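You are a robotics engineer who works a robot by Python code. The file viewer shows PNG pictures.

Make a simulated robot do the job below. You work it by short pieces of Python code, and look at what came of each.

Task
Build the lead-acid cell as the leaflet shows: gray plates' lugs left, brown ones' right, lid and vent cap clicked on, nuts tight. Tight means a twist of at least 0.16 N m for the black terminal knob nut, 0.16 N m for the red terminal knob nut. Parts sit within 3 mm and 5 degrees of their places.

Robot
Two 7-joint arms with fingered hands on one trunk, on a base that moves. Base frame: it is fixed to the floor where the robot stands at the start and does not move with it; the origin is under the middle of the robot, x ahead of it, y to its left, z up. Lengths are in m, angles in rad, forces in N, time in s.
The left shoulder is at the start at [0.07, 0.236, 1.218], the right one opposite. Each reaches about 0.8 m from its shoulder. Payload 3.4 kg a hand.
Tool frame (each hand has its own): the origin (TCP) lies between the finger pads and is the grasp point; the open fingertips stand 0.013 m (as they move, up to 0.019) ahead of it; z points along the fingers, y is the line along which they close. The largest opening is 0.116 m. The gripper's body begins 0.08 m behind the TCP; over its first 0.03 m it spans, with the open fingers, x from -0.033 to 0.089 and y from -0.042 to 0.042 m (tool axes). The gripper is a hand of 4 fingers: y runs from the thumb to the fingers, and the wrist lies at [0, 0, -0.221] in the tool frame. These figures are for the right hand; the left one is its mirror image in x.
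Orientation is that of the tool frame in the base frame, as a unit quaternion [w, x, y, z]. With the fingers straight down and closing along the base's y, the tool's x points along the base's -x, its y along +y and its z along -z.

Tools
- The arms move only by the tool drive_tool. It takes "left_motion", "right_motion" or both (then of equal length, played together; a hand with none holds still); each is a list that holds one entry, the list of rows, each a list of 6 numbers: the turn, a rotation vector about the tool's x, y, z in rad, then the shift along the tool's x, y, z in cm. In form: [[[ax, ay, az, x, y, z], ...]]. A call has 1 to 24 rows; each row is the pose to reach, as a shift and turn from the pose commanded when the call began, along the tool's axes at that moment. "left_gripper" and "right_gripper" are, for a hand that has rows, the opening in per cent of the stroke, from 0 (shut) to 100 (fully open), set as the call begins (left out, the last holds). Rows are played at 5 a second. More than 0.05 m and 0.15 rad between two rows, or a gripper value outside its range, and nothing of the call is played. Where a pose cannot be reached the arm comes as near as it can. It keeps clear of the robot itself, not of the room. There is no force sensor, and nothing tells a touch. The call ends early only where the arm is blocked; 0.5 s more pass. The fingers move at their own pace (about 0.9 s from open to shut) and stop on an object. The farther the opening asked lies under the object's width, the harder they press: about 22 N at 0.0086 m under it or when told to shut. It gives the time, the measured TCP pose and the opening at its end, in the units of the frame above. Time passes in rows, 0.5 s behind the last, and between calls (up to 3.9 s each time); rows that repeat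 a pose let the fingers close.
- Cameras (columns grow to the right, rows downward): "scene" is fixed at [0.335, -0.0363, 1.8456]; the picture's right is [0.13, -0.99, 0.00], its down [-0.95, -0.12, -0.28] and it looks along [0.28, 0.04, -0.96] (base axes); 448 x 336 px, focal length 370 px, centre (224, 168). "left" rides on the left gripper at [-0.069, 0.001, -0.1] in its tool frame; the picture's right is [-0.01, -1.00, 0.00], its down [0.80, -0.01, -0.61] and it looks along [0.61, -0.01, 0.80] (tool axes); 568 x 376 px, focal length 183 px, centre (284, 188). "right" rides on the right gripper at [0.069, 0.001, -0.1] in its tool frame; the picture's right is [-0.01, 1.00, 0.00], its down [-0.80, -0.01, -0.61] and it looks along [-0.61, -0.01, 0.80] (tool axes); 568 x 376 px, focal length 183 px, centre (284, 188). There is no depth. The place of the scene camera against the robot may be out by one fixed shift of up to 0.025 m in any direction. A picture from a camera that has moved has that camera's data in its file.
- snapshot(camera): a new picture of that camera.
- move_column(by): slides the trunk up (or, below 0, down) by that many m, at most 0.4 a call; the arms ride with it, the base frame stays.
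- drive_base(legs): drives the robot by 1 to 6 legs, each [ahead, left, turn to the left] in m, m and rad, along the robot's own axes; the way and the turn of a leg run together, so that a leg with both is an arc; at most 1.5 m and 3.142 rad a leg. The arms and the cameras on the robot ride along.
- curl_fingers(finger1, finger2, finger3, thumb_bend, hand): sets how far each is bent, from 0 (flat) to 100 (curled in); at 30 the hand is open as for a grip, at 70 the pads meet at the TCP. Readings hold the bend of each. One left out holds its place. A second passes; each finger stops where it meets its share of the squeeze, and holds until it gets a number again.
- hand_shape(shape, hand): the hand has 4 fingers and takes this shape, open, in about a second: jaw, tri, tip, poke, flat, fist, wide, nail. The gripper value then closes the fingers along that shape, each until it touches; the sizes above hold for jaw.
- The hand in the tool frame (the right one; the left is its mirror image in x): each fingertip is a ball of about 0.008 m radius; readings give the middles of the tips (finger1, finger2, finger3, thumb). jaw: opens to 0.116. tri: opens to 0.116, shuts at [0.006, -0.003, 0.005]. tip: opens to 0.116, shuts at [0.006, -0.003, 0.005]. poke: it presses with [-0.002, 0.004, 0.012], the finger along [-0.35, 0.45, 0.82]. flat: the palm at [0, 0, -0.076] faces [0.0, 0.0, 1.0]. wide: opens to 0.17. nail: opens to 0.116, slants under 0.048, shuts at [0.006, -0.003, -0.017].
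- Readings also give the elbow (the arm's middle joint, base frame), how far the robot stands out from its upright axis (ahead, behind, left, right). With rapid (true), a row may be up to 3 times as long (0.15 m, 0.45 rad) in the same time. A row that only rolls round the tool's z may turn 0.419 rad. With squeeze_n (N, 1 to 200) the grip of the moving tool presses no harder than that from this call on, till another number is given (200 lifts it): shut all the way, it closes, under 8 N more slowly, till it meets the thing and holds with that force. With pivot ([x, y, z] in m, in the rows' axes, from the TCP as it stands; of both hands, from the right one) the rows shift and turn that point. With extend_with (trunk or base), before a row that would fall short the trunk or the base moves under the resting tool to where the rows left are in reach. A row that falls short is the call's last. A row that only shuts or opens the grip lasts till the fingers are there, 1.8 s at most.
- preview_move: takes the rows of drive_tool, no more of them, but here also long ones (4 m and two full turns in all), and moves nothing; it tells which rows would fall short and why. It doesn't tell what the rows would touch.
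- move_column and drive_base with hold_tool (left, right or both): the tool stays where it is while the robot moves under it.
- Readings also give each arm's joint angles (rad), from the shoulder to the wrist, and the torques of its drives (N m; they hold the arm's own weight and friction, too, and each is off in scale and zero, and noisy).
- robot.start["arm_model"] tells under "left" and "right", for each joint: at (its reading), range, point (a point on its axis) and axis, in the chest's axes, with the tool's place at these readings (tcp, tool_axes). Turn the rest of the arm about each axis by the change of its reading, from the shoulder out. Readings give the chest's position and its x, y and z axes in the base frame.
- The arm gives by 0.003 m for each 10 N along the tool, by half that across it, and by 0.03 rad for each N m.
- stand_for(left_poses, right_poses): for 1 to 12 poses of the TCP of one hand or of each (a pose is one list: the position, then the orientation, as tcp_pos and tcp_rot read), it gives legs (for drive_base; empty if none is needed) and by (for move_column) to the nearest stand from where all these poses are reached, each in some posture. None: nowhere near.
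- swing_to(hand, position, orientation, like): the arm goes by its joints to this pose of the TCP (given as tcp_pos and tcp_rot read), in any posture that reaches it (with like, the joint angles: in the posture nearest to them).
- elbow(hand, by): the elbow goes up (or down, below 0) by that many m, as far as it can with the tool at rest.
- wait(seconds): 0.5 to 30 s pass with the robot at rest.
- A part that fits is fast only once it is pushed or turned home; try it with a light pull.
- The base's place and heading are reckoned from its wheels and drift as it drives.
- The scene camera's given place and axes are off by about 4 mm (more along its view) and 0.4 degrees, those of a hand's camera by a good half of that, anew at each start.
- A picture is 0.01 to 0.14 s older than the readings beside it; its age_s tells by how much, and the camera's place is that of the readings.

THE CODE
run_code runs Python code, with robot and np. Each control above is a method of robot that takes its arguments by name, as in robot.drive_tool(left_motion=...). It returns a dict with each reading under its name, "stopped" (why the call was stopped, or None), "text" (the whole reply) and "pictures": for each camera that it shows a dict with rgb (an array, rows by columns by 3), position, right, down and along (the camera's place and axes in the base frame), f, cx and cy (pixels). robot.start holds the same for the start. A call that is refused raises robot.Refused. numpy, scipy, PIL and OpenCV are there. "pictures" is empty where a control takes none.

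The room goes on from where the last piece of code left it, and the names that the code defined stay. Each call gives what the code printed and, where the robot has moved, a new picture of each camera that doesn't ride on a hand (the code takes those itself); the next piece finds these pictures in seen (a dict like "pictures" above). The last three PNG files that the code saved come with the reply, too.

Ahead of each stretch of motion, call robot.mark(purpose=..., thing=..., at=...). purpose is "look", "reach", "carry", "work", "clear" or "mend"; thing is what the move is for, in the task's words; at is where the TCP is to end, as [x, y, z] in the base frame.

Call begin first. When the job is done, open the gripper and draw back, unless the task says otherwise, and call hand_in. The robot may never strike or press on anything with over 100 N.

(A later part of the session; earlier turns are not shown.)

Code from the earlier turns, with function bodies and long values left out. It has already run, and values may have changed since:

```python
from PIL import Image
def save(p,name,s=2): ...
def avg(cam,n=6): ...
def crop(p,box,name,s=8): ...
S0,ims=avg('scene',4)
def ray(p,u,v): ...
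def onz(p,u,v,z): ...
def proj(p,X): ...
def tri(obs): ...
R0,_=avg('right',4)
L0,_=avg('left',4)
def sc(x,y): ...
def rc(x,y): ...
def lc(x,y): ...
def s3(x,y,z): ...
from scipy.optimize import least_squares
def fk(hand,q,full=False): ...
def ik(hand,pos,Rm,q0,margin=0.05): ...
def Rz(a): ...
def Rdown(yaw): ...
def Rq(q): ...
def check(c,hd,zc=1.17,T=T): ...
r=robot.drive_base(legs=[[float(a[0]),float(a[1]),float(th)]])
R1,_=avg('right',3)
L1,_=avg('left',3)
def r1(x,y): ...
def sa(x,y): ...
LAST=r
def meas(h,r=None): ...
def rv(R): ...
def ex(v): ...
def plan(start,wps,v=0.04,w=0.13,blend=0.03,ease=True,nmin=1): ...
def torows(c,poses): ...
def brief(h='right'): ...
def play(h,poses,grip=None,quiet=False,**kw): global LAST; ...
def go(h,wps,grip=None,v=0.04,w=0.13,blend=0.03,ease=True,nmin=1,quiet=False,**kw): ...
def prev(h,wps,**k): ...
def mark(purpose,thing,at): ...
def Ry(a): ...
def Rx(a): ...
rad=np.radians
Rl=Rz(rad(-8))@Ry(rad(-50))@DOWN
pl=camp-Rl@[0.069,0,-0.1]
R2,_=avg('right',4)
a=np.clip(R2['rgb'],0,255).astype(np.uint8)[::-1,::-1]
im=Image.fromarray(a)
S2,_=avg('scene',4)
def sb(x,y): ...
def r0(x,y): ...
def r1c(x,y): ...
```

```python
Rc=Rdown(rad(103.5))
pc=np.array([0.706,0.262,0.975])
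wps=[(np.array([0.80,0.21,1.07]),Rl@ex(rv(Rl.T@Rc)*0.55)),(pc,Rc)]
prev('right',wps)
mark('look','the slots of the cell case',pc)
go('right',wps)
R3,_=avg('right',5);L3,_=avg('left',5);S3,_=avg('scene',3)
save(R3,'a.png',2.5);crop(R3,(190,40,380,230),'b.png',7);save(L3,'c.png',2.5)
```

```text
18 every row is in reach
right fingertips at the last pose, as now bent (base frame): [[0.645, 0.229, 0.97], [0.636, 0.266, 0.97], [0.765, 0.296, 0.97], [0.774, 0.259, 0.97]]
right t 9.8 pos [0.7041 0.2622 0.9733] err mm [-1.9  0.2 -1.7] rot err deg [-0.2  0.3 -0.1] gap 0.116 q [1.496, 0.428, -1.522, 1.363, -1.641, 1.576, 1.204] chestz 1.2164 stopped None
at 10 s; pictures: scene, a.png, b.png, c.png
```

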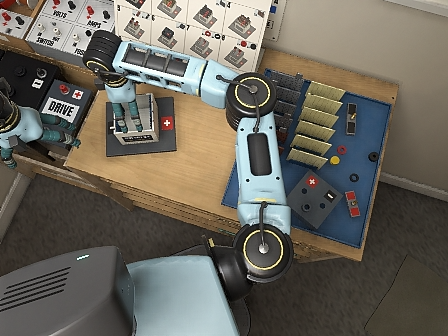

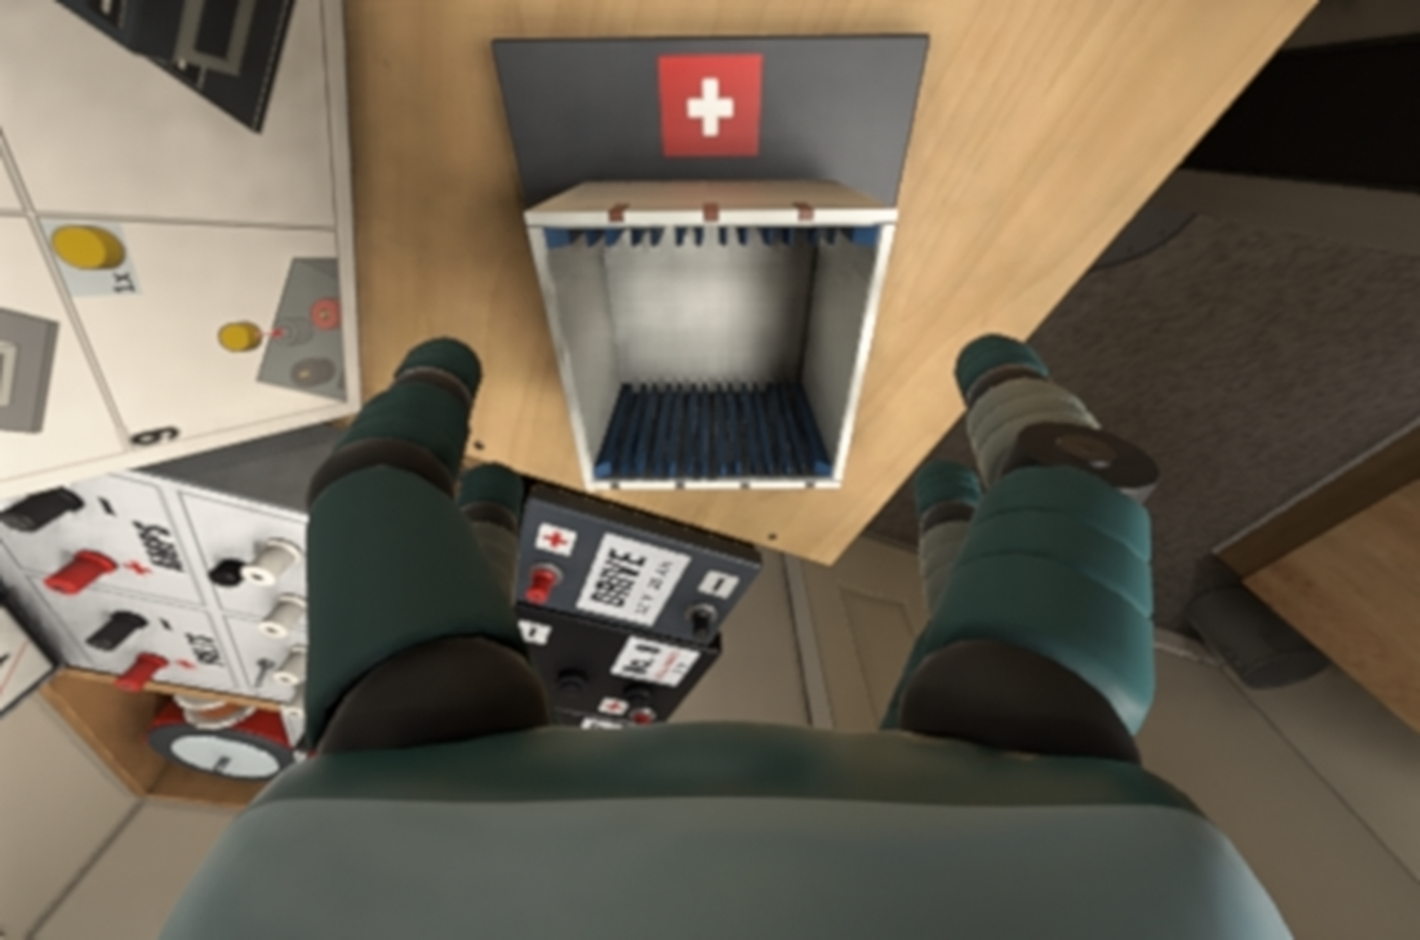

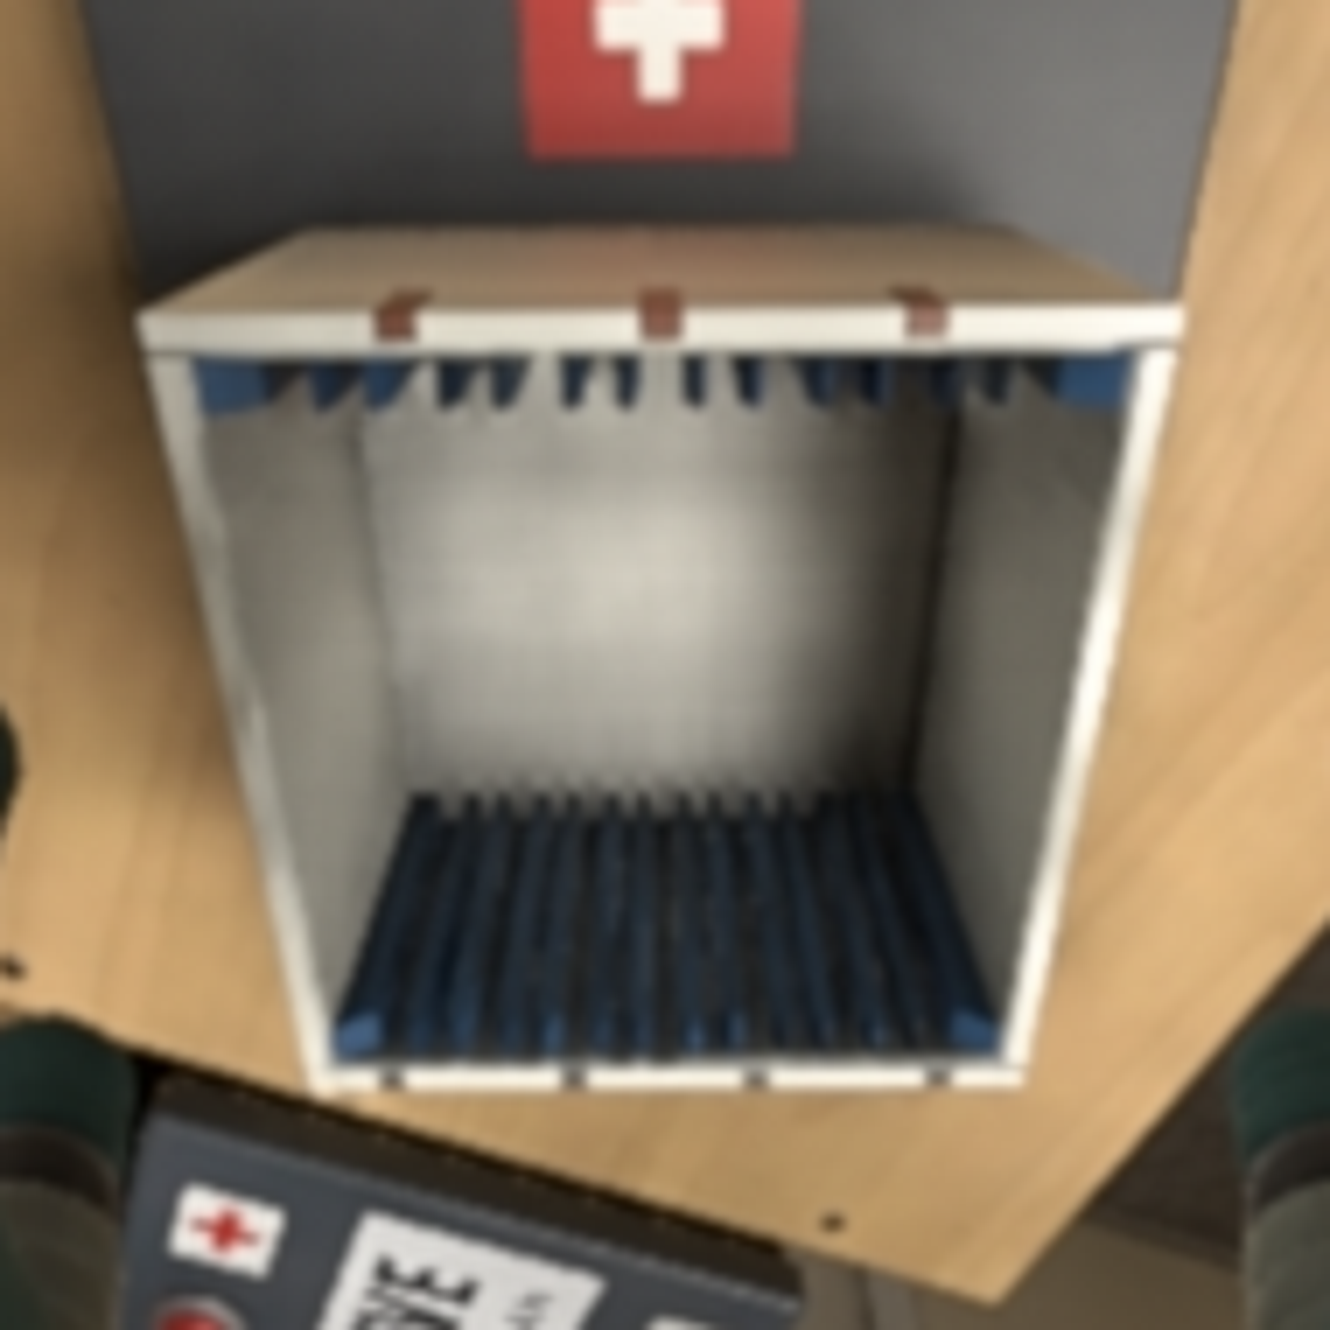

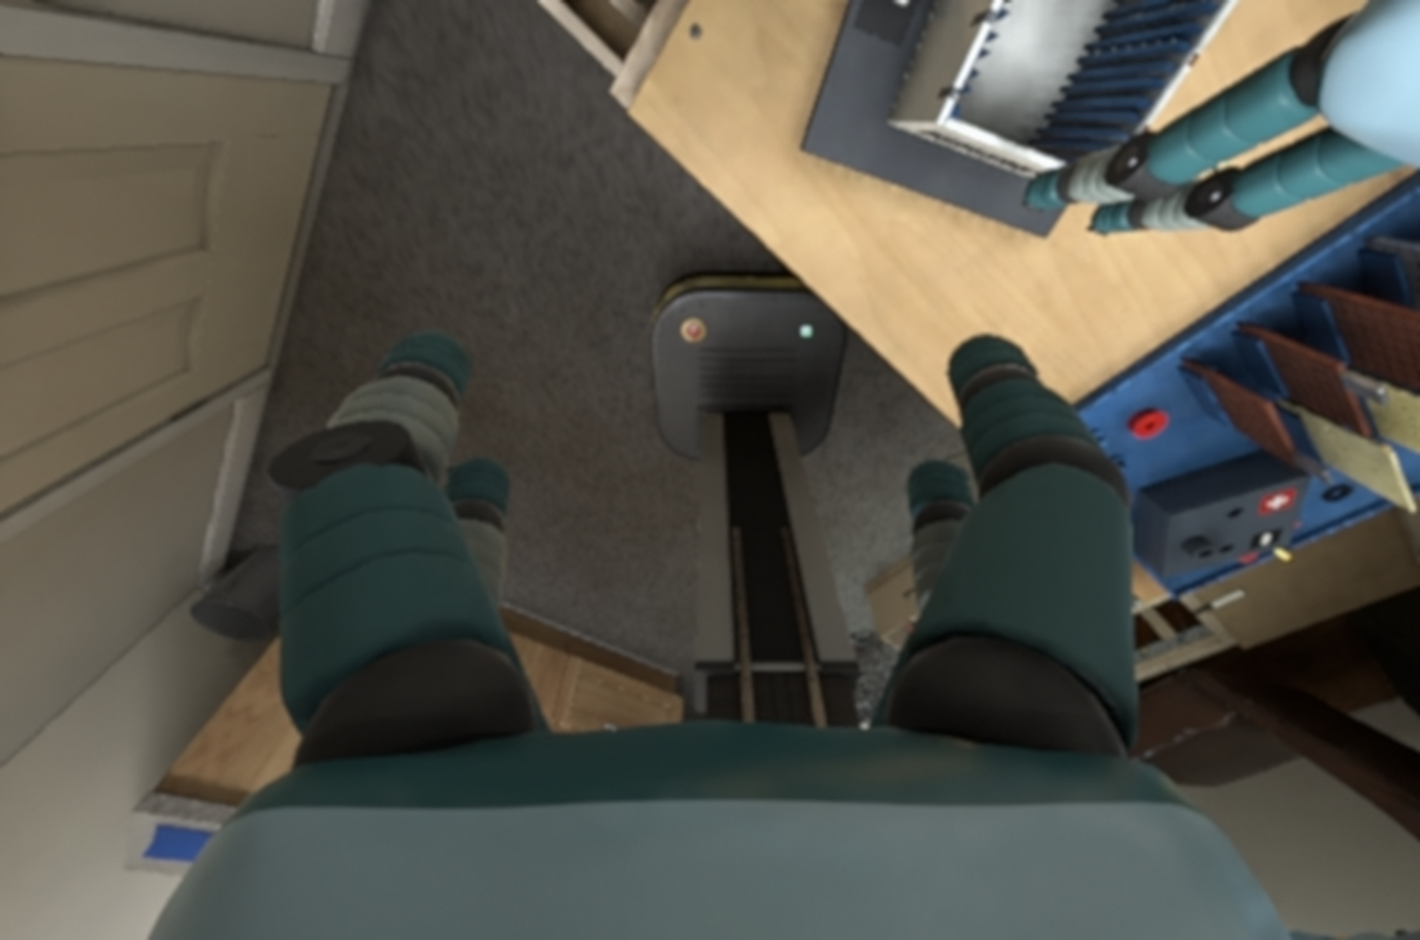

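```python
VIEWS={}
def shot(name,cam='right',n=4):
    p,_=avg(cam,n)
    if cam!='scene': p['tcp']=meas(cam); p['tips']=np.array(LAST[cam+'_fingertips'])
    p['cam']=cam; VIEWS[name]=p; return p
for nm,p,c in [('R0',R0,'right'),('R1',R1,'right'),('R2',R2,'right'),('R3',R3,'right'),('L0',L0,'left'),('L1',L1,'left'),('S0',S0,'scene'),('S2',S2,'scene')]:
    p['cam']=c;VIEWS[nm]=p
R0['tcp']=meas('right',robot.start);L0['tcp']=meas('left',robot.start);R1['tcp']=meas('right',r);L1['tcp']=meas('left',r);R3['tcp']=meas('right')
for p in (R0,R1,R3,L0,L1):
    tp,TR=p['tcp'];print(TR.T@(p['position']-tp),TR.T@p['right'],TR.T@p['along'])
Rr=Rdown(rad(79.2))
ph=np.array([0.655,-0.21,0.985])
wps=[(np.array([0.68,0.03,1.005]),Rdown(rad(91))),(ph,Rr)]
prev('right',wps)
mark('reach','the first separator',ph)
go('right',wps)
R4=shot('R4')
save(R4,'a.png',2.5)
```

```text
[ 0.0686  0.0019 -0.1003] [-0.0087  1.     -0.0024] [-0.6066 -0.0034  0.795 ]
[ 0.0678  0.001  -0.1003] [-0.008   0.9999  0.0002] [-0.6041 -0.005   0.7969]
[ 0.0698 -0.0001 -0.1013] [-0.0097  1.      0.0013] [-0.6069 -0.007   0.7948]
[-0.0686  0.0004 -0.0995] [-0.0099 -1.     -0.0002] [ 0.6075 -0.0062  0.7943]
[-0.0681  0.0001 -0.0995] [-0.0081 -0.9999 -0.    ] [ 0.6054 -0.0048  0.796 ]
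14 every row is in reach
right fingertips at the last pose, as now bent (base frame): [[0.585, -0.216, 0.981], [0.593, -0.179, 0.981], [0.722, -0.203, 0.981], [0.715, -0.241, 0.981]]
right t 13.1 pos [ 0.6544 -0.2109  0.9878] err mm [-0.6 -0.9  2.8] rot err deg [ 0.   -0.    0.09] gap 0.116 q [1.485, 2.1, -1.55, 2.203, -1.569, 1.503, 0.794] chestz 1.218 stopped None
at 13 s; pictures: scene, a.png
```

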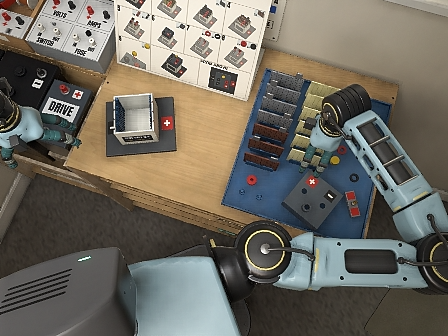

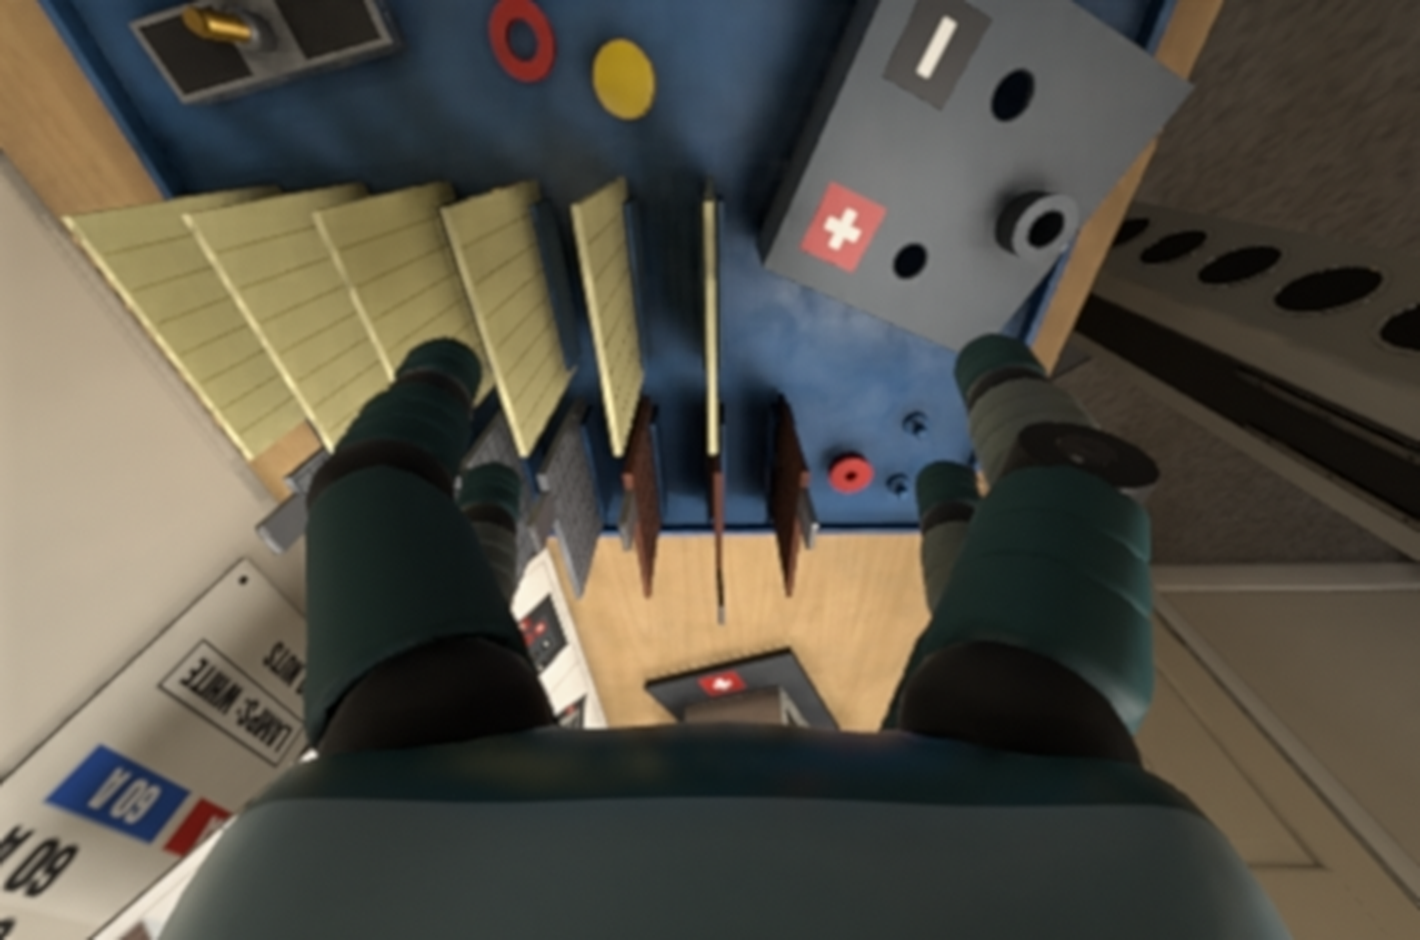

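```python
from PIL import ImageDraw
def zoom(p,box,name,s=8,pts=None,lines=None,gain=1.0,gamma=1.0,step=10):
    a=np.clip(255*(np.clip(np.array(p['rgb'])*gain,0,255)/255)**gamma,0,255).astype(np.uint8)
    im=Image.fromarray(a).crop(box); im=im.resize((int(im.width*s),int(im.height*s)),Image.BICUBIC)
    d=ImageDraw.Draw(im)
    f=lambda q:((q[0]-box[0])*s,(q[1]-box[1])*s)
    for u in range((box[0]//step+1)*step,box[2],step):
        x=(u-box[0])*s;d.line([(x,0),(x,8)],fill=(255,255,0));d.text((x+2,8),str(u),fill=(255,0,255))
    for v in range((box[1]//step+1)*step,box[3],step):
        y=(v-box[1])*s;d.line([(0,y),(8,y)],fill=(255,255,0));d.text((10,y-4),str(v),fill=(255,0,255))
    if pts is not None:
        for q in np.reshape(pts,(-1,2)):
            x,y=f(q);d.line([(x-5,y),(x+5,y)],fill=(0,255,0));d.line([(x,y-5),(x,y+5)],fill=(0,255,0))
    for L in (lines or []):
        d.line([f(q) for q in L],fill=(0,255,0))
    im.save(name)
zoom(R4,(20,0,300,200),'a.png',5.5)
zoom(R4,(270,0,490,160),'b.png',7)
zoom(R4,(190,140,400,300),'c.png',7)
```

```text
at 13 s; pictures: a.png, b.png, c.png
```

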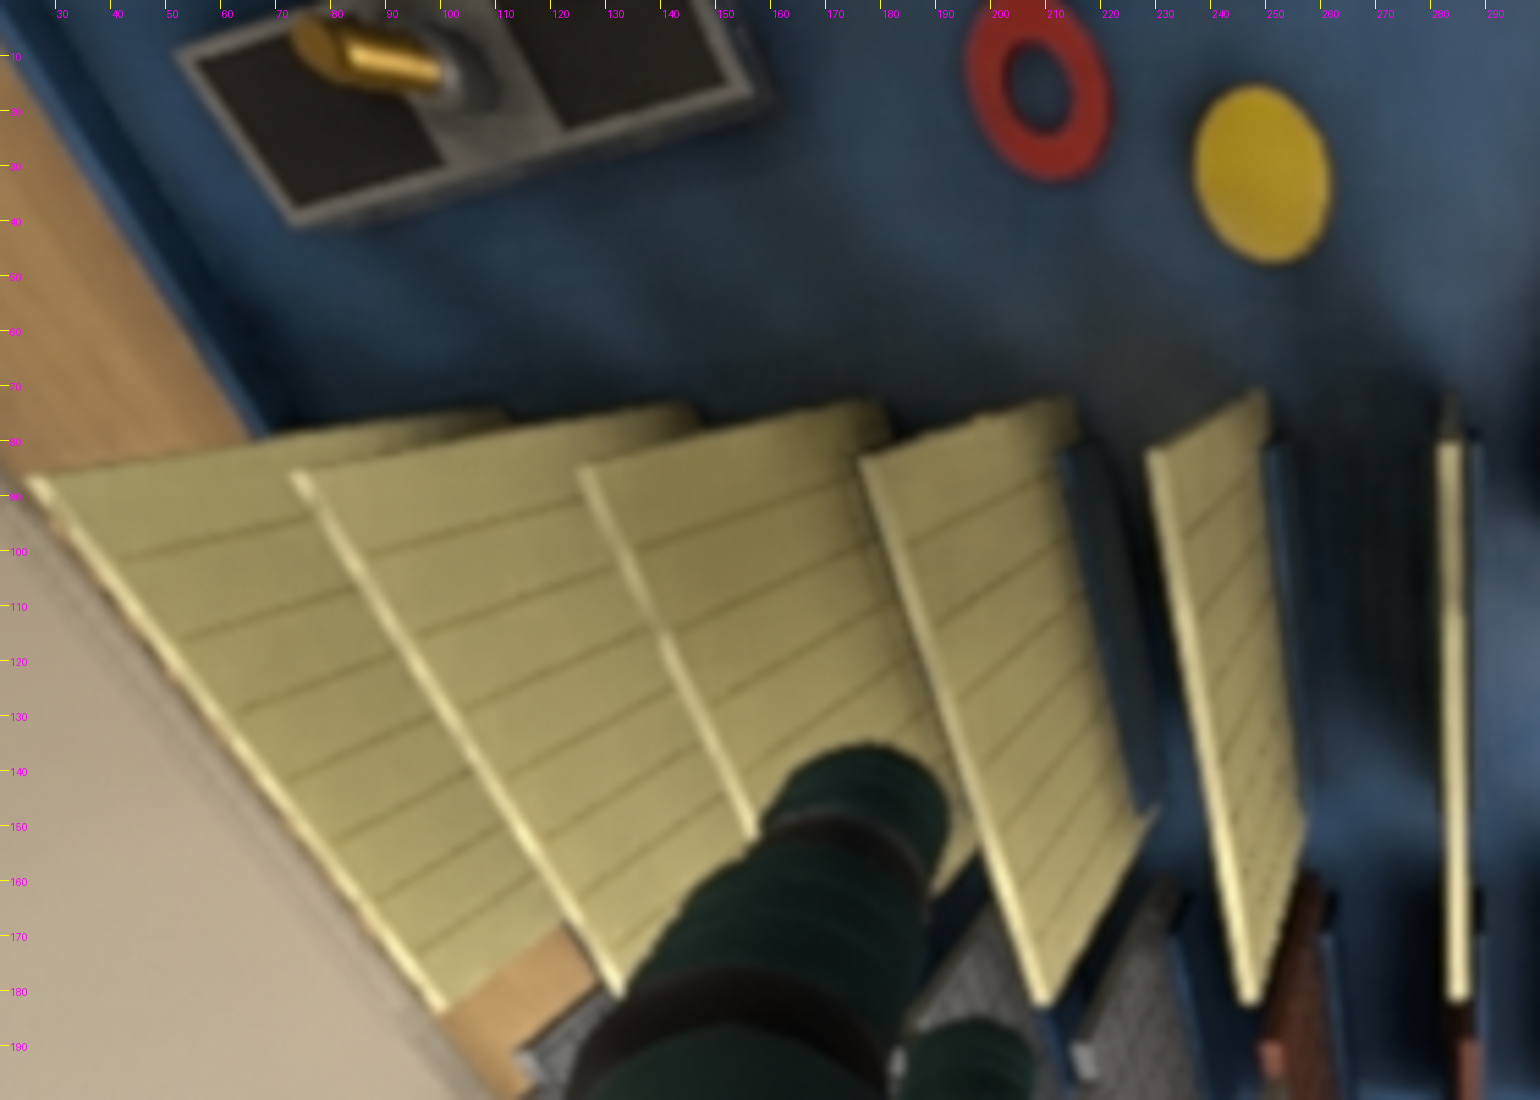

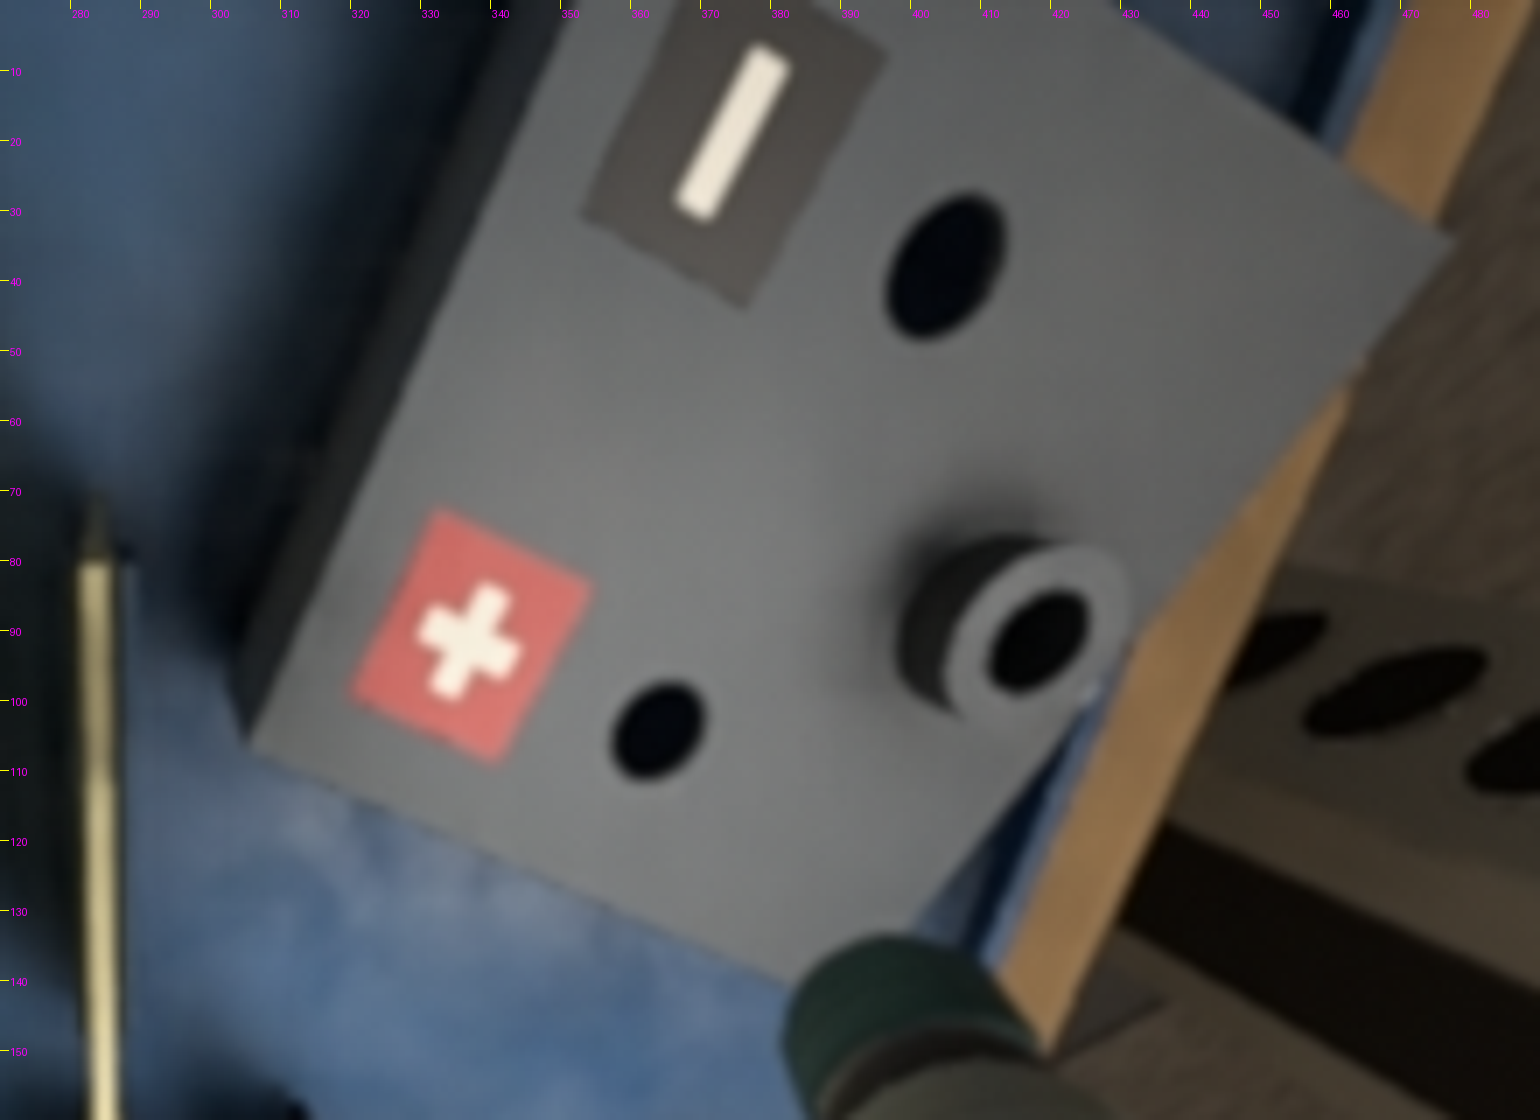

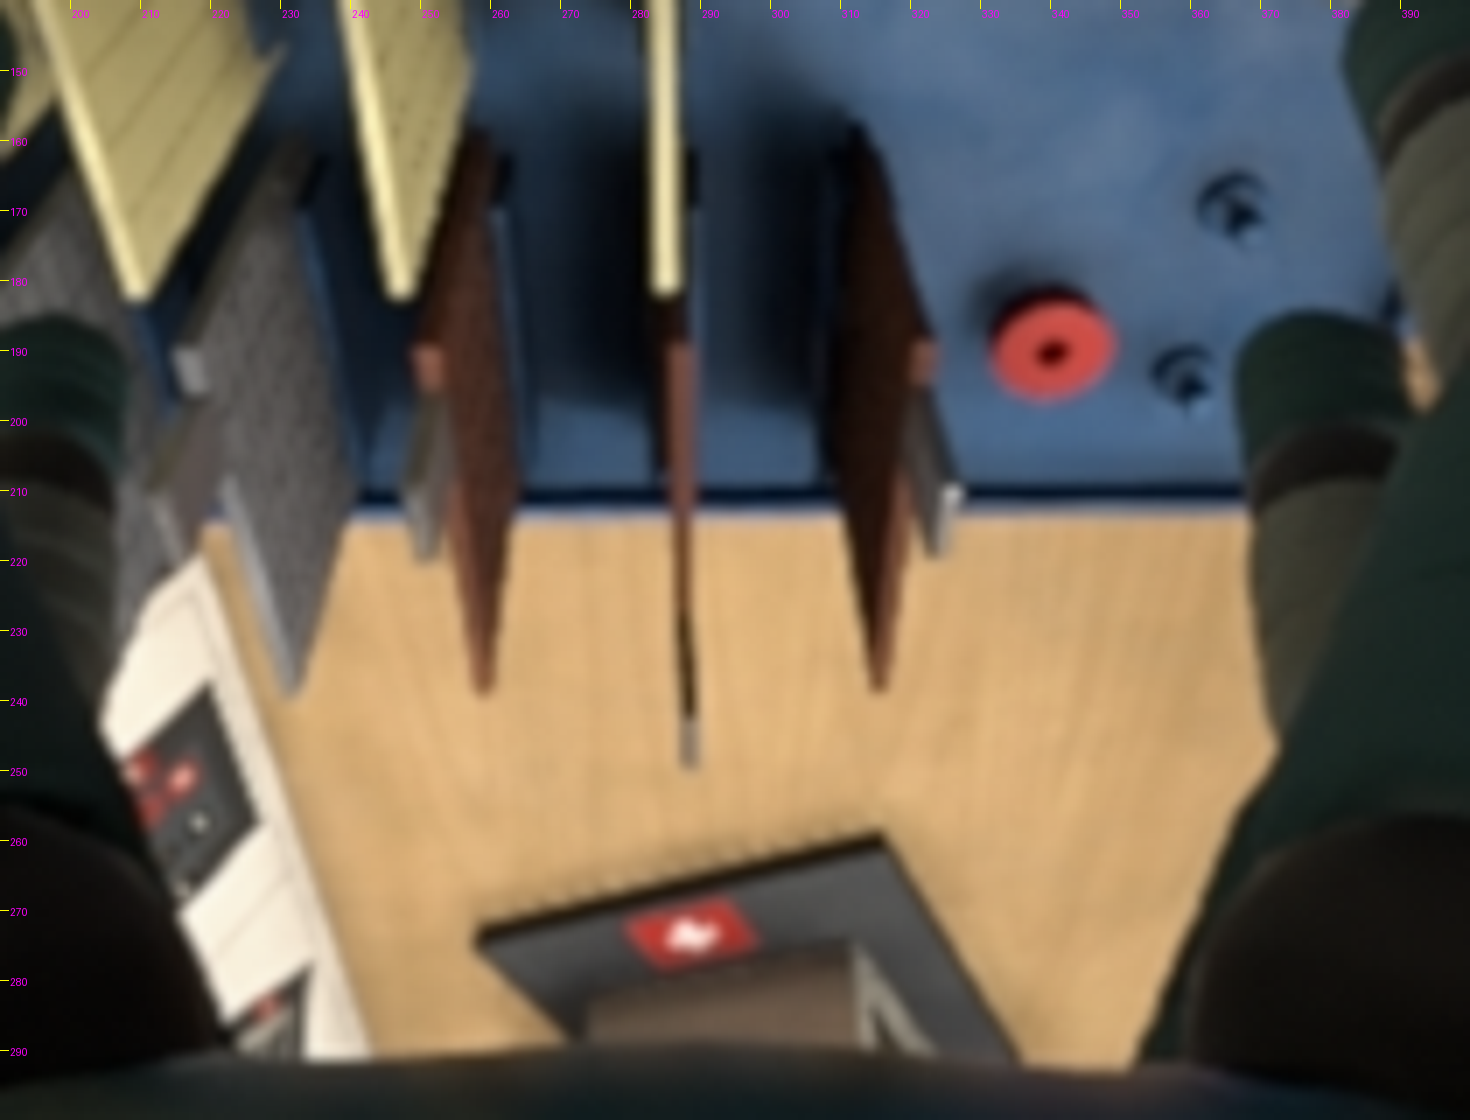

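```python
OBS=[]
def add(view,box,s,**pts):
    for k,(x,y) in pts.items(): OBS.append((view,k,box[0]+x/s,box[1]+y/s))
add('R4',(20,0),5.5,s1R=(1450,441),s1L=(1458,1001),s2R=(1156,450),s2L=(1250,1005),s3R=(868,458),s3L=(1044,1006),s4R=(585,466),s5R=(298,471),s6R=(33,475),s6L=(443,1013),rw=(1038,88),cap=(1262,174),bstud=(320,50))
add('R4',(270,0),7,lminus=(732,133),hminus=(945,266),hplus=(658,731),lplus=(469,641),vent=(1038,641),lidFR=(249,745))
add('R4',(190,140),7,rn=(1052,352),b1R=(925,342),b1L=(879,694),b2R=(680,342),b3R=(427,344),b3L=(484,696),g1R=(186,346),g1L=(293,698),bplus=(693,935),baseFR=(884,843),baseBR=(474,942))
add('R3',(0,0),2.5,baseBR=(493,41),baseFR=(929,36),bplus=(710,107),scrBL=(479,445))
add('R3',(190,40),7,rimBR=(135,315),rimFR=(1186,305),rimFL=(1024,1086),rimBL=(315,1092),mb3=(395,325),mb2=(660,323),mb1=(927,320),mg4=(392,1080),mg3=(573,1079),mg2=(757,1078),mg1=(938,1077),botFR=(1008,225),scrFL=(832,1222),tabFL=(998,1303))
add('R1',(270,100),10,baseFR=(350,130),baseBR=(140,780),bplus=(321,523),rimFR=(582,490),rimFL=(1095,632),rimBL=(825,1050),rimBR=(380,947),mb1=(530,630),mb2=(480,747),mb3=(430,860),mg1=(1052,690),mg2=(977,803),mg3=(903,908),botFR=(510,332),scrBL=(697,1088))
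add('R1',(0,0),2.5,tabFL=(1084,358))
add('R1',(0,0),6,s1L=(550,142),s2L=(528,332),s3L=(508,496),s4L=(490,638),s5L=(475,763),s6L=(467,866),s5R=(12,522),s6R=(33,653),b1L=(1178,352),b2L=(1110,505),b2R=(685,198),b3L=(1055,652),b3R=(655,387),g1L=(1005,770),g1R=(628,538),rn=(1207,37))
add('R0',(190,100),7,lminus=(421,531),hminus=(470,452),hplus=(630,538),lplus=(576,606),vent=(603,443),lidFR=(606,677),rn=(1021,538),rw=(391,768),cap=(426,718),s1L=(777,848),s1R=(500,815),s2L=(752,925),s2R=(488,893),s3L=(727,995),s3R=(478,962),s4L=(703,1055),s6L=(665,1162),s6R=(455,1138),b1L=(1126,778),b1R=(853,742),b2L=(1080,857),b2R=(820,830),b3L=(1035,932),bn=(172,765),bw=(268,620),bstud=(362,980))
add('R0',(320,160),6,tabFL=(1355,25),scrFL=(1200,137),rimFL=(1075,330),rimBL=(972,495),baseFL=(1046,122))
add('R0',(0,0),2.5,tabFR=(487,250))
add('L0',(0,0),2.5,tabFR=(1300,271))
add('L0',(330,0),6,vent=(1113,200),hminus=(1268,138))
add('L1',(310,0),7,rimFL=(450,343),rimFR=(928,530),baseFL=(70,413),baseFR=(757,660),mb1=(1032,361),mb2=(1171,165),mg1=(502,255),mg2=(597,38))
add('L1',(0,0),2.5,scrFL=(695,31),tabFL=(628,108),rn=(1151,422),lplus=(1276,501),bw=(1336,492))
add('S0',(215,55),7,rn=(257,872),rw=(886,664),cap=(840,735),bw=(975,858),bn=(1114,708),lplus=(680,886),lminus=(806,988),hplus=(625,951),hminus=(752,1055),vent=(643,1063),lidFR=(672,803),s1L=(540,652),s1R=(792,732),s2L=(570,553),s2R=(820,631),s3L=(598,456),s3R=(845,528),s4L=(624,360),s4R=(868,431),s5L=(651,268),s5R=(893,338),s6L=(676,183),s6R=(918,252),b1L=(210,682),b1R=(457,752),b2R=(484,652),b3L=(278,480),b3R=(516,548),g1L=(308,382),g1R=(545,452),bstud=(978,414))
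add('S0',(90,80),11,rimBL=(258,180),rimBR=(683,142),rimFR=(706,556),rimFL=(262,592),bplus=(848,472),baseBR=(915,187),baseFL=(180,838),scrBL=(197,28),mb3=(686,238),mb2=(692,346),mb1=(699,449))
add('S0',(0,0),3,scrFL=(234,442),tabFL=(192,497),tabFR=(1085,782),baseFR=(529,451))
def camM(p): return np.stack([p['right'],p['down'],p['along']],1)
def orth(M):
    U,_,Vt=np.linalg.svd(M);return U@Vt
MOUNT0={}
for h in ('left','right'):
    vs=[p for p in VIEWS.values() if p['cam']==h and 'tcp' in p]
    MOUNT0[h]=(np.mean([p['tcp'][1].T@(p['position']-p['tcp'][0]) for p in vs],0),orth(np.mean([p['tcp'][1].T@camM(p) for p in vs],0)))
print(MOUNT0)
def tcp_est(p):
    h=p['cam'];mp,mR=MOUNT0[h]
    R2_=orth(camM(p))@mR.T; p2=np.array(p['position'])-R2_@mp
    R=orth(R2_+p['tcp'][1]); return (p2+p['tcp'][0])/2,R
def BA(extra=None,free_k=False,verbose=True):
    names=sorted({k for _,k,_,_ in OBS if sum(1 for o in OBS if o[1]==k)>=2})
    obs=[o for o in OBS if o[1] in names]
    vn=sorted({o[0] for o in obs if VIEWS[o[0]]['cam']!='scene'})
    X0=np.array([tri([(VIEWS[v],u,w) for v,k,u,w in obs if k==nm])[0] for nm in names])
    TE={v:tcp_est(VIEWS[v]) for v in vn}
    def unpack(x):
        m={'right':x[0:6],'left':x[6:12]};s=x[12:18];dr=x[18:21];k=x[21:25];pv=x[25:25+6*len(vn)].reshape(-1,6);X=x[25+6*len(vn):].reshape(-1,3)
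        cams={}
        for i,v in enumerate(vn):
            h=VIEWS[v]['cam'];tp,TR=TE[v];tp=tp+pv[i,:3];TR=ex(pv[i,3:])@TR
            if v in('R0','L0'): tp=Rz(dr[2])@tp+[dr[0],dr[1],0];TR=Rz(dr[2])@TR
            cams[v]=(tp+TR@(MOUNT0[h][0]+m[h][:3]),TR@ex(m[h][3:])@MOUNT0[h][1],183.4*(1+k[0]),284,188,k[1])
        for v in VIEWS:
            if VIEWS[v]['cam']=='scene': cams[v]=(S0['position']+s[:3],ex(s[3:])@orth(camM(S0)),369.6*(1+k[2]),224,168,k[3])
        return m,s,dr,k,pv,X,cams
    idx=[names.index(o[1]) for o in obs];uv=np.array([o[2:] for o in obs])
    def res(x):
        m,s,dr,k,pv,X,cams=unpack(x);out=np.zeros((len(obs),2))
        for v in {o[0] for o in obs}:
            I=[i for i,o in enumerate(obs) if o[0]==v];c=cams[v]
            d=(X[[idx[i] for i in I]]-c[0])@c[1];xy=d[:,:2]/d[:,2:];xy=xy*(1+c[5]*(xy**2).sum(1,keepdims=True))
            out[I]=xy*c[2]+[c[3],c[4]]-uv[I]
        return out
    def f(x):
        m,s,dr,k,pv,X,cams=unpack(x)
        e=[res(x).ravel()/0.35]
        for h in m:e+=[m[h][:3]/0.002,m[h][3:]/0.004]
        e+=[s[:3]/0.015,s[3:]/0.007,dr/[.004,.004,.006],k/(0.02 if free_k else 1e-5),(pv/[.0005,.0005,.0005,.0013,.0013,.0013]).ravel()]
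        if extra:e.append(extra(dict(zip(names,X))))
        return np.concatenate(e)
    x0=np.r_[np.zeros(25+6*len(vn)),X0.ravel()]
    s_=least_squares(f,x0,x_scale=1e-3,loss='soft_l1',f_scale=2.0,max_nfev=30)
    m,s,dr,k,pv,X,cams=unpack(s_.x);e=res(s_.x)
    cov=np.linalg.inv(s_.jac.T@s_.jac);sd=np.sqrt(np.diag(cov))
    if verbose:
        print('rms',np.sqrt((e**2).mean()),'right',m['right'],'sd',sd[:6],'\nleft',m['left'],'\nscene',s,'drift',dr,'k',k,sd[21:25])
        print({v:np.round(pv[i]*1000,1).tolist() for i,v in enumerate(vn)})
        print([(o[0],o[1],np.round(q,1).tolist()) for o,q in zip(obs,e) if np.abs(q).max()>0.9])
    return dict(zip(names,X)),m,s,cams
def flat(X):
    e=[]
    for g in (['rimBL','rimBR','rimFL','rimFR','mb1','mb2','mb3','mg1','mg2','mg3'],['baseFL','baseFR','baseBR','bplus','botFR'],['tabFL','tabFR','scrFL','scrBL'],['lminus','lplus','hminus','hplus','lidFR'],[k for k in X if k[0]=='s' and k[1].isdigit()],[k for k in X if k[0] in 'bg' and k[1].isdigit() and len(k)==3]):
        z=np.array([X[k][2] for k in g if k in X]);e+=list((z-z.mean())/0.0003)
    return np.array(e)
_=BA(flat,True)
X,mm,ss,cams=BA(flat)
for k in X:print(k,X[k])
```

```text
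{'left': (array([-0.0684,  0.0002, -0.0995]), array([[-0.009 ,  0.7951,  0.6064],
       [-1.    , -0.0071, -0.0055],
       [-0.0001, -0.6064,  0.7951]])), 'right': (array([ 0.0683,  0.0009, -0.1002]), array([[-0.0086, -0.7954, -0.606 ],
       [ 1.    , -0.0071, -0.0049],
       [-0.0004, -0.606 ,  0.7955]]))}
rms 0.25794513672540226 right [-0.0016 -0.0019  0.0004  0.0075 -0.0002 -0.0005] sd [0.0008 0.0008 0.0015 0.0013 0.0015 0.0017] 
left [ 0.003  -0.0004 -0.0006  0.0013  0.0061  0.0023] 
scene [ 0.0003  0.0093 -0.0125 -0.0077 -0.003   0.01  ] drift [ 0.002  -0.0007  0.0107] k [-0.0005 -0.0005 -0.0009  0.0135] [0.0025 0.001  0.0109 0.0125]
{'L0': [0.2, -0.1, 0.0, -0.4, -0.4, 0.9], 'L1': [-0.3, -0.1, 0.0, -0.1, 0.9, -1.2], 'R0': [-0.1, 0.1, 0.5, -0.6, -0.6, -0.1], 'R1': [0.2, 0.0, -0.3, 0.7, 0.2, -0.9], 'R3': [0.2, 0.1, 0.4, 0.2, -0.5, -0.0], 'R4': [-0.2, 0.0, -0.6, -0.9, 0.1, 1.2]}
[('R4', 'bplus', [-0.2, -1.3]), ('R1', 'rimFR', [0.0, 1.1]), ('R0', 'rimFL', [0.9, -0.4]), ('L1', 'rn', [-0.2, 0.9]), ('S0', 'lidFR', [-1.0, -0.5]), ('S0', 'tabFL', [1.2, -0.5])]
rms 0.26050559793346373 right [-0.0015 -0.002   0.0004  0.0075 -0.0001 -0.0005] sd [0.0007 0.0008 0.0015 0.0013 0.0013 0.0017] 
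left [ 0.003  -0.0002 -0.0007  0.0017  0.0057  0.002 ] 
scene [ 0.0007  0.0085 -0.0133 -0.0071 -0.0029  0.0102] drift [ 0.002  -0.0009  0.011 ] k [-0. -0.  0.  0.] [0. 0. 0. 0.]
{'L0': [0.2, -0.1, 0.0, -0.4, -0.4, 1.0], 'L1': [-0.3, -0.1, 0.0, -0.1, 0.8, -1.2], 'R0': [-0.2, 0.0, 0.6, -0.4, -0.6, -0.1], 'R1': [0.2, 0.0, -0.3, 0.7, 0.1, -0.9], 'R3': [0.2, 0.1, 0.3, 0.2, -0.6, -0.0], 'R4': [-0.2, 0.0, -0.6, -1.0, 0.0, 1.2]}
[('R4', 'bplus', [-0.2, -1.3]), ('R1', 'rimFR', [-0.0, 1.1]), ('R0', 'rimFL', [0.9, -0.4]), ('L1', 'rn', [-0.2, 0.9]), ('S0', 'lidFR', [-0.9, -0.4]), ('S0', 'tabFL', [1.4, -0.4])]
b1L [ 0.6416 -0.0405  0.9109]
b1R [ 0.6252 -0.1356  0.9109]
b2L [ 0.6824 -0.0487  0.9109]
b2R [ 0.6664 -0.1433  0.911 ]
b3L [ 0.7262 -0.0557  0.9109]
b3R [ 0.7097 -0.1505  0.9108]
baseBR [0.8099 0.1918 0.8325]
baseFL [0.6006 0.3466 0.8326]
baseFR [0.6464 0.1529 0.8323]
bn [ 0.705  -0.4057  0.8411]
botFR [0.6638 0.2053 0.8327]
bplus [0.7238 0.1929 0.8329]
bstud [ 0.8141 -0.337   0.8677]
bw [ 0.638  -0.3567  0.8281]
cap [ 0.6767 -0.2963  0.8424]
g1L [ 0.7677 -0.0629  0.911 ]
g1R [ 0.7509 -0.1579  0.9108]
hminus [ 0.536  -0.2625  0.8721]
hplus [ 0.5686 -0.2119  0.8722]
lidFR [ 0.6309 -0.2221  0.8721]
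lminus [ 0.5644 -0.281   0.8723]
lplus [ 0.5972 -0.2304  0.8722]
mb1 [0.6899 0.2122 0.9205]
mb2 [0.7171 0.2187 0.9206]
mb3 [0.7446 0.2253 0.9207]
mg1 [0.6526 0.309  0.9206]
mg2 [0.6797 0.3161 0.9204]
mg3 [0.7073 0.3219 0.9206]
rimBL [0.7459 0.3338 0.9207]
rimBR [0.7712 0.2304 0.9206]
rimFL [0.6393 0.3074 0.9206]
rimFR [0.6639 0.2047 0.9206]
rn [ 0.5882 -0.0712  0.8418]
rw [ 0.7154 -0.317   0.8309]
s1L [ 0.6657 -0.1609  0.9216]
s1R [ 0.6484 -0.2568  0.9216]
s2L [ 0.7067 -0.1681  0.9217]
s2R [ 0.6897 -0.2638  0.9216]
s3L [ 0.7478 -0.1756  0.9217]
s3R [ 0.7309 -0.2708  0.9216]
s4L [ 0.7891 -0.1832  0.9216]
s4R [ 0.7718 -0.2777  0.9216]
s5L [ 0.8306 -0.1906  0.9217]
s5R [ 0.8133 -0.2852  0.9216]
s6L [ 0.8694 -0.1969  0.9216]
s6R [ 0.8524 -0.292   0.9214]
scrBL [0.8349 0.3994 0.8203]
scrFL [0.6173 0.4376 0.8204]
tabFL [0.5607 0.4592 0.8202]
tabFR [ 0.4135 -0.3871  0.8203]
vent [ 0.5237 -0.2189  0.8884]
at 13 s; pictures: none, as the robot has not moved
```

```python
MOUNT={h:(MOUNT0[h][0]+mm[h][:3],ex(mm[h][3:])@MOUNT0[h][1]) for h in mm}
def mk(p,pos,M):
    q=dict(p);q['position']=pos;q['right']=M[:,0];q['down']=M[:,1];q['along']=M[:,2];return q
def cal(p,name=None):
    if name in cams: return mk(p,cams[name][0],cams[name][1])
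    if p['cam']=='scene': return mk(p,cams['S0'][0],cams['S0'][1])
    tp,TR=tcp_est(p);mp,mR=MOUNT[p['cam']]
    q=mk(p,tp+TR@mp,TR@mR);q['te']=(tp,TR);return q
C={k:cal(VIEWS[k],k) for k in VIEWS if 'tcp' in VIEWS[k] or VIEWS[k]['cam']=='scene'}
def onplane(p,u,v,P0,N):
    o,d=ray(p,u,v);return o+d*((P0-o)@N)/(d@N)
CC=np.array([0.7051,0.2691,0.]);CH=rad(13.45);RC=Rz(CH)
def cw(a,b,z): return CC+RC@np.array([a,b,0])+[0,0,z]
def wc(X): return RC.T@(np.array(X)-CC)
for k in X:
    if k[:2] in('mb','mg','ri','ba','bo','bp'): print(k,wc(X[k])*1000)
p=C['R3']
print('near ribs',[np.round(wc(onz(p,190+x/7,40+405/7,.9175))[:2]*1000,1) for x in (325,378,448,500,572,626,698,752,825,877,947,1000)])
print('inner',[np.round(wc(onz(p,190+x/7,40+y/7,.9206))[:2]*1000,1) for x,y in [(190,352),(660,350),(1140,346),(335,1067),(1003,1062)]])
print('floor',[np.round(wc(onplane(p,190+x/7,40+y/7,cw(a,0,0),RC[:,0]))*1000,1) for x,y,a in [(915,790,-.052),(403,792,.052)]], wc(onplane(p,190+660/7,40+793/7,cw(0,.046,0),RC[:,1])))
p=C['R4']
NR=np.array([np.cos(rad(-10.15)),np.sin(rad(-10.15)),0])
print('sep bottoms',onplane(p,20+1070/5.5,397/5.5,X['s3R'],NR),onplane(p,20+1158/5.5,805/5.5,X['s3R'],NR),onplane(p,20+875/5.5,399/5.5,X['s4R'],NR))
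print('lug g1',[onplane(p,190+x/7,140+y/7,X['g1R'],NR) for x,y in [(150,492),(180,560),(195,393),(225,478)]])
print('lug b1',[onplane(C['R0'],190+x/7,100+y/7,X['b1R'],NR) for x,y in [(895,800),(948,806),(885,750),(938,757)]])
print('lug b3',[onplane(C['R1'],x/6,y/6,X['b3R'],NR) for x,y in [(620,430),(700,486),(690,412),(775,462),(1165,585)]])
for i in range(1,7):
    a,b=X['s%dL'%i],X['s%dR'%i];print(i,(a+b)/2,np.linalg.norm(a-b),np.degrees(np.arctan2(*(a-b)[1::-1])))
pts=[cw(k*0.00703,s*.05,.9206) for k in range(-6,7) for s in(-1,1)]
zoom(C['R3'],(200,65,370,205),'a.png',8,pts=proj(C['R3'],pts),gamma=.7)
# fingertips
tips=R4['tips'];mp,mR=MOUNT['right'];d=(tips-mp)@mR;uv=d[:,:2]/d[:,2:]*183.4+[284,188]
zoom(R4,(140,110,440,230),'b.png',5,pts=uv,gamma=.6)
```

```text
baseBR [ 83.9481 -99.6027 832.4991]
baseFL [-83.6458  99.6776 832.5615]
baseFR [-84.1586 -99.3863 832.3324]
botFR [-55.0075 -52.4328 832.6771]
bplus [  0.4764 -78.4394 832.8763]
mb1 [-28.0578 -51.7978 920.5393]
mb2 [ -0.029  -51.7878 920.6132]
mb3 [ 28.1902 -51.8045 920.6658]
mg1 [-41.7991  50.9926 920.6406]
mg2 [-13.8025  51.5926 920.4383]
mg3 [ 14.4325  50.8862 920.6088]
rimBL [ 54.6754  53.3998 920.6618]
rimBR [ 55.3091 -53.0001 920.5552]
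rimFL [-55.1109  52.5233 920.5872]
rimFR [-55.1004 -53.0659 920.6074]
near ribs [array([ 37.5, -43.6]), array([ 31.6, -43.6]), array([ 23.8, -43.5]), array([ 18. , -43.4]), array([ 10. , -43.4]), array([  4. , -43.3]), array([ -4.1, -43.2]), array([-10.1, -43.2]), array([-18.2, -43.1]), array([-24., -43.]), array([-31.8, -43. ]), array([-37.7, -42.9])]
inner [array([ 50.4, -49.5]), array([  0.1, -49.2]), array([-51. , -49.1]), array([50.7, 48.3]), array([-51.3,  48.1])]
floor [array([-52. ,  47.6, 830.1]), array([ 52. ,  41.2, 842.1])] [0.0011 0.046  0.8337]
sep bottoms [ 0.731  -0.2701  0.828 ] [ 0.748  -0.1752  0.8256] [ 0.7717 -0.2779  0.8306]
lug g1 [array([ 0.7525, -0.1493,  0.9375]), array([ 0.7556, -0.1317,  0.9358]), array([ 0.7525, -0.1494,  0.9128]), array([ 0.7563, -0.1277,  0.9112])]
lug b1 [array([ 0.6271, -0.1254,  0.9355]), array([ 0.6302, -0.1078,  0.9349]), array([ 0.627 , -0.1255,  0.9121]), array([ 0.6303, -0.1072,  0.9119])]
lug b3 [array([ 0.7115, -0.1404,  0.9363]), array([ 0.7145, -0.1234,  0.9381]), array([ 0.7111, -0.1428,  0.9111]), array([ 0.7141, -0.1258,  0.9084]), array([ 0.7264, -0.0571,  0.8305])]
1 [ 0.657  -0.2088  0.9216] 0.09742325899580555 79.73521778470881
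2 [ 0.6982 -0.216   0.9217] 0.09719406849799991 79.94379226261125
3 [ 0.7393 -0.2232  0.9216] 0.09669190343042927 79.9129214059327
4 [ 0.7804 -0.2305  0.9216] 0.09603401624169446 79.58546142398608
5 [ 0.8219 -0.2379  0.9217] 0.09608935663380416 79.62857389763697
6 [ 0.8609 -0.2445  0.9215] 0.09660970763317321 79.87933430637413
at 13 s; pictures: a.png, b.png
```

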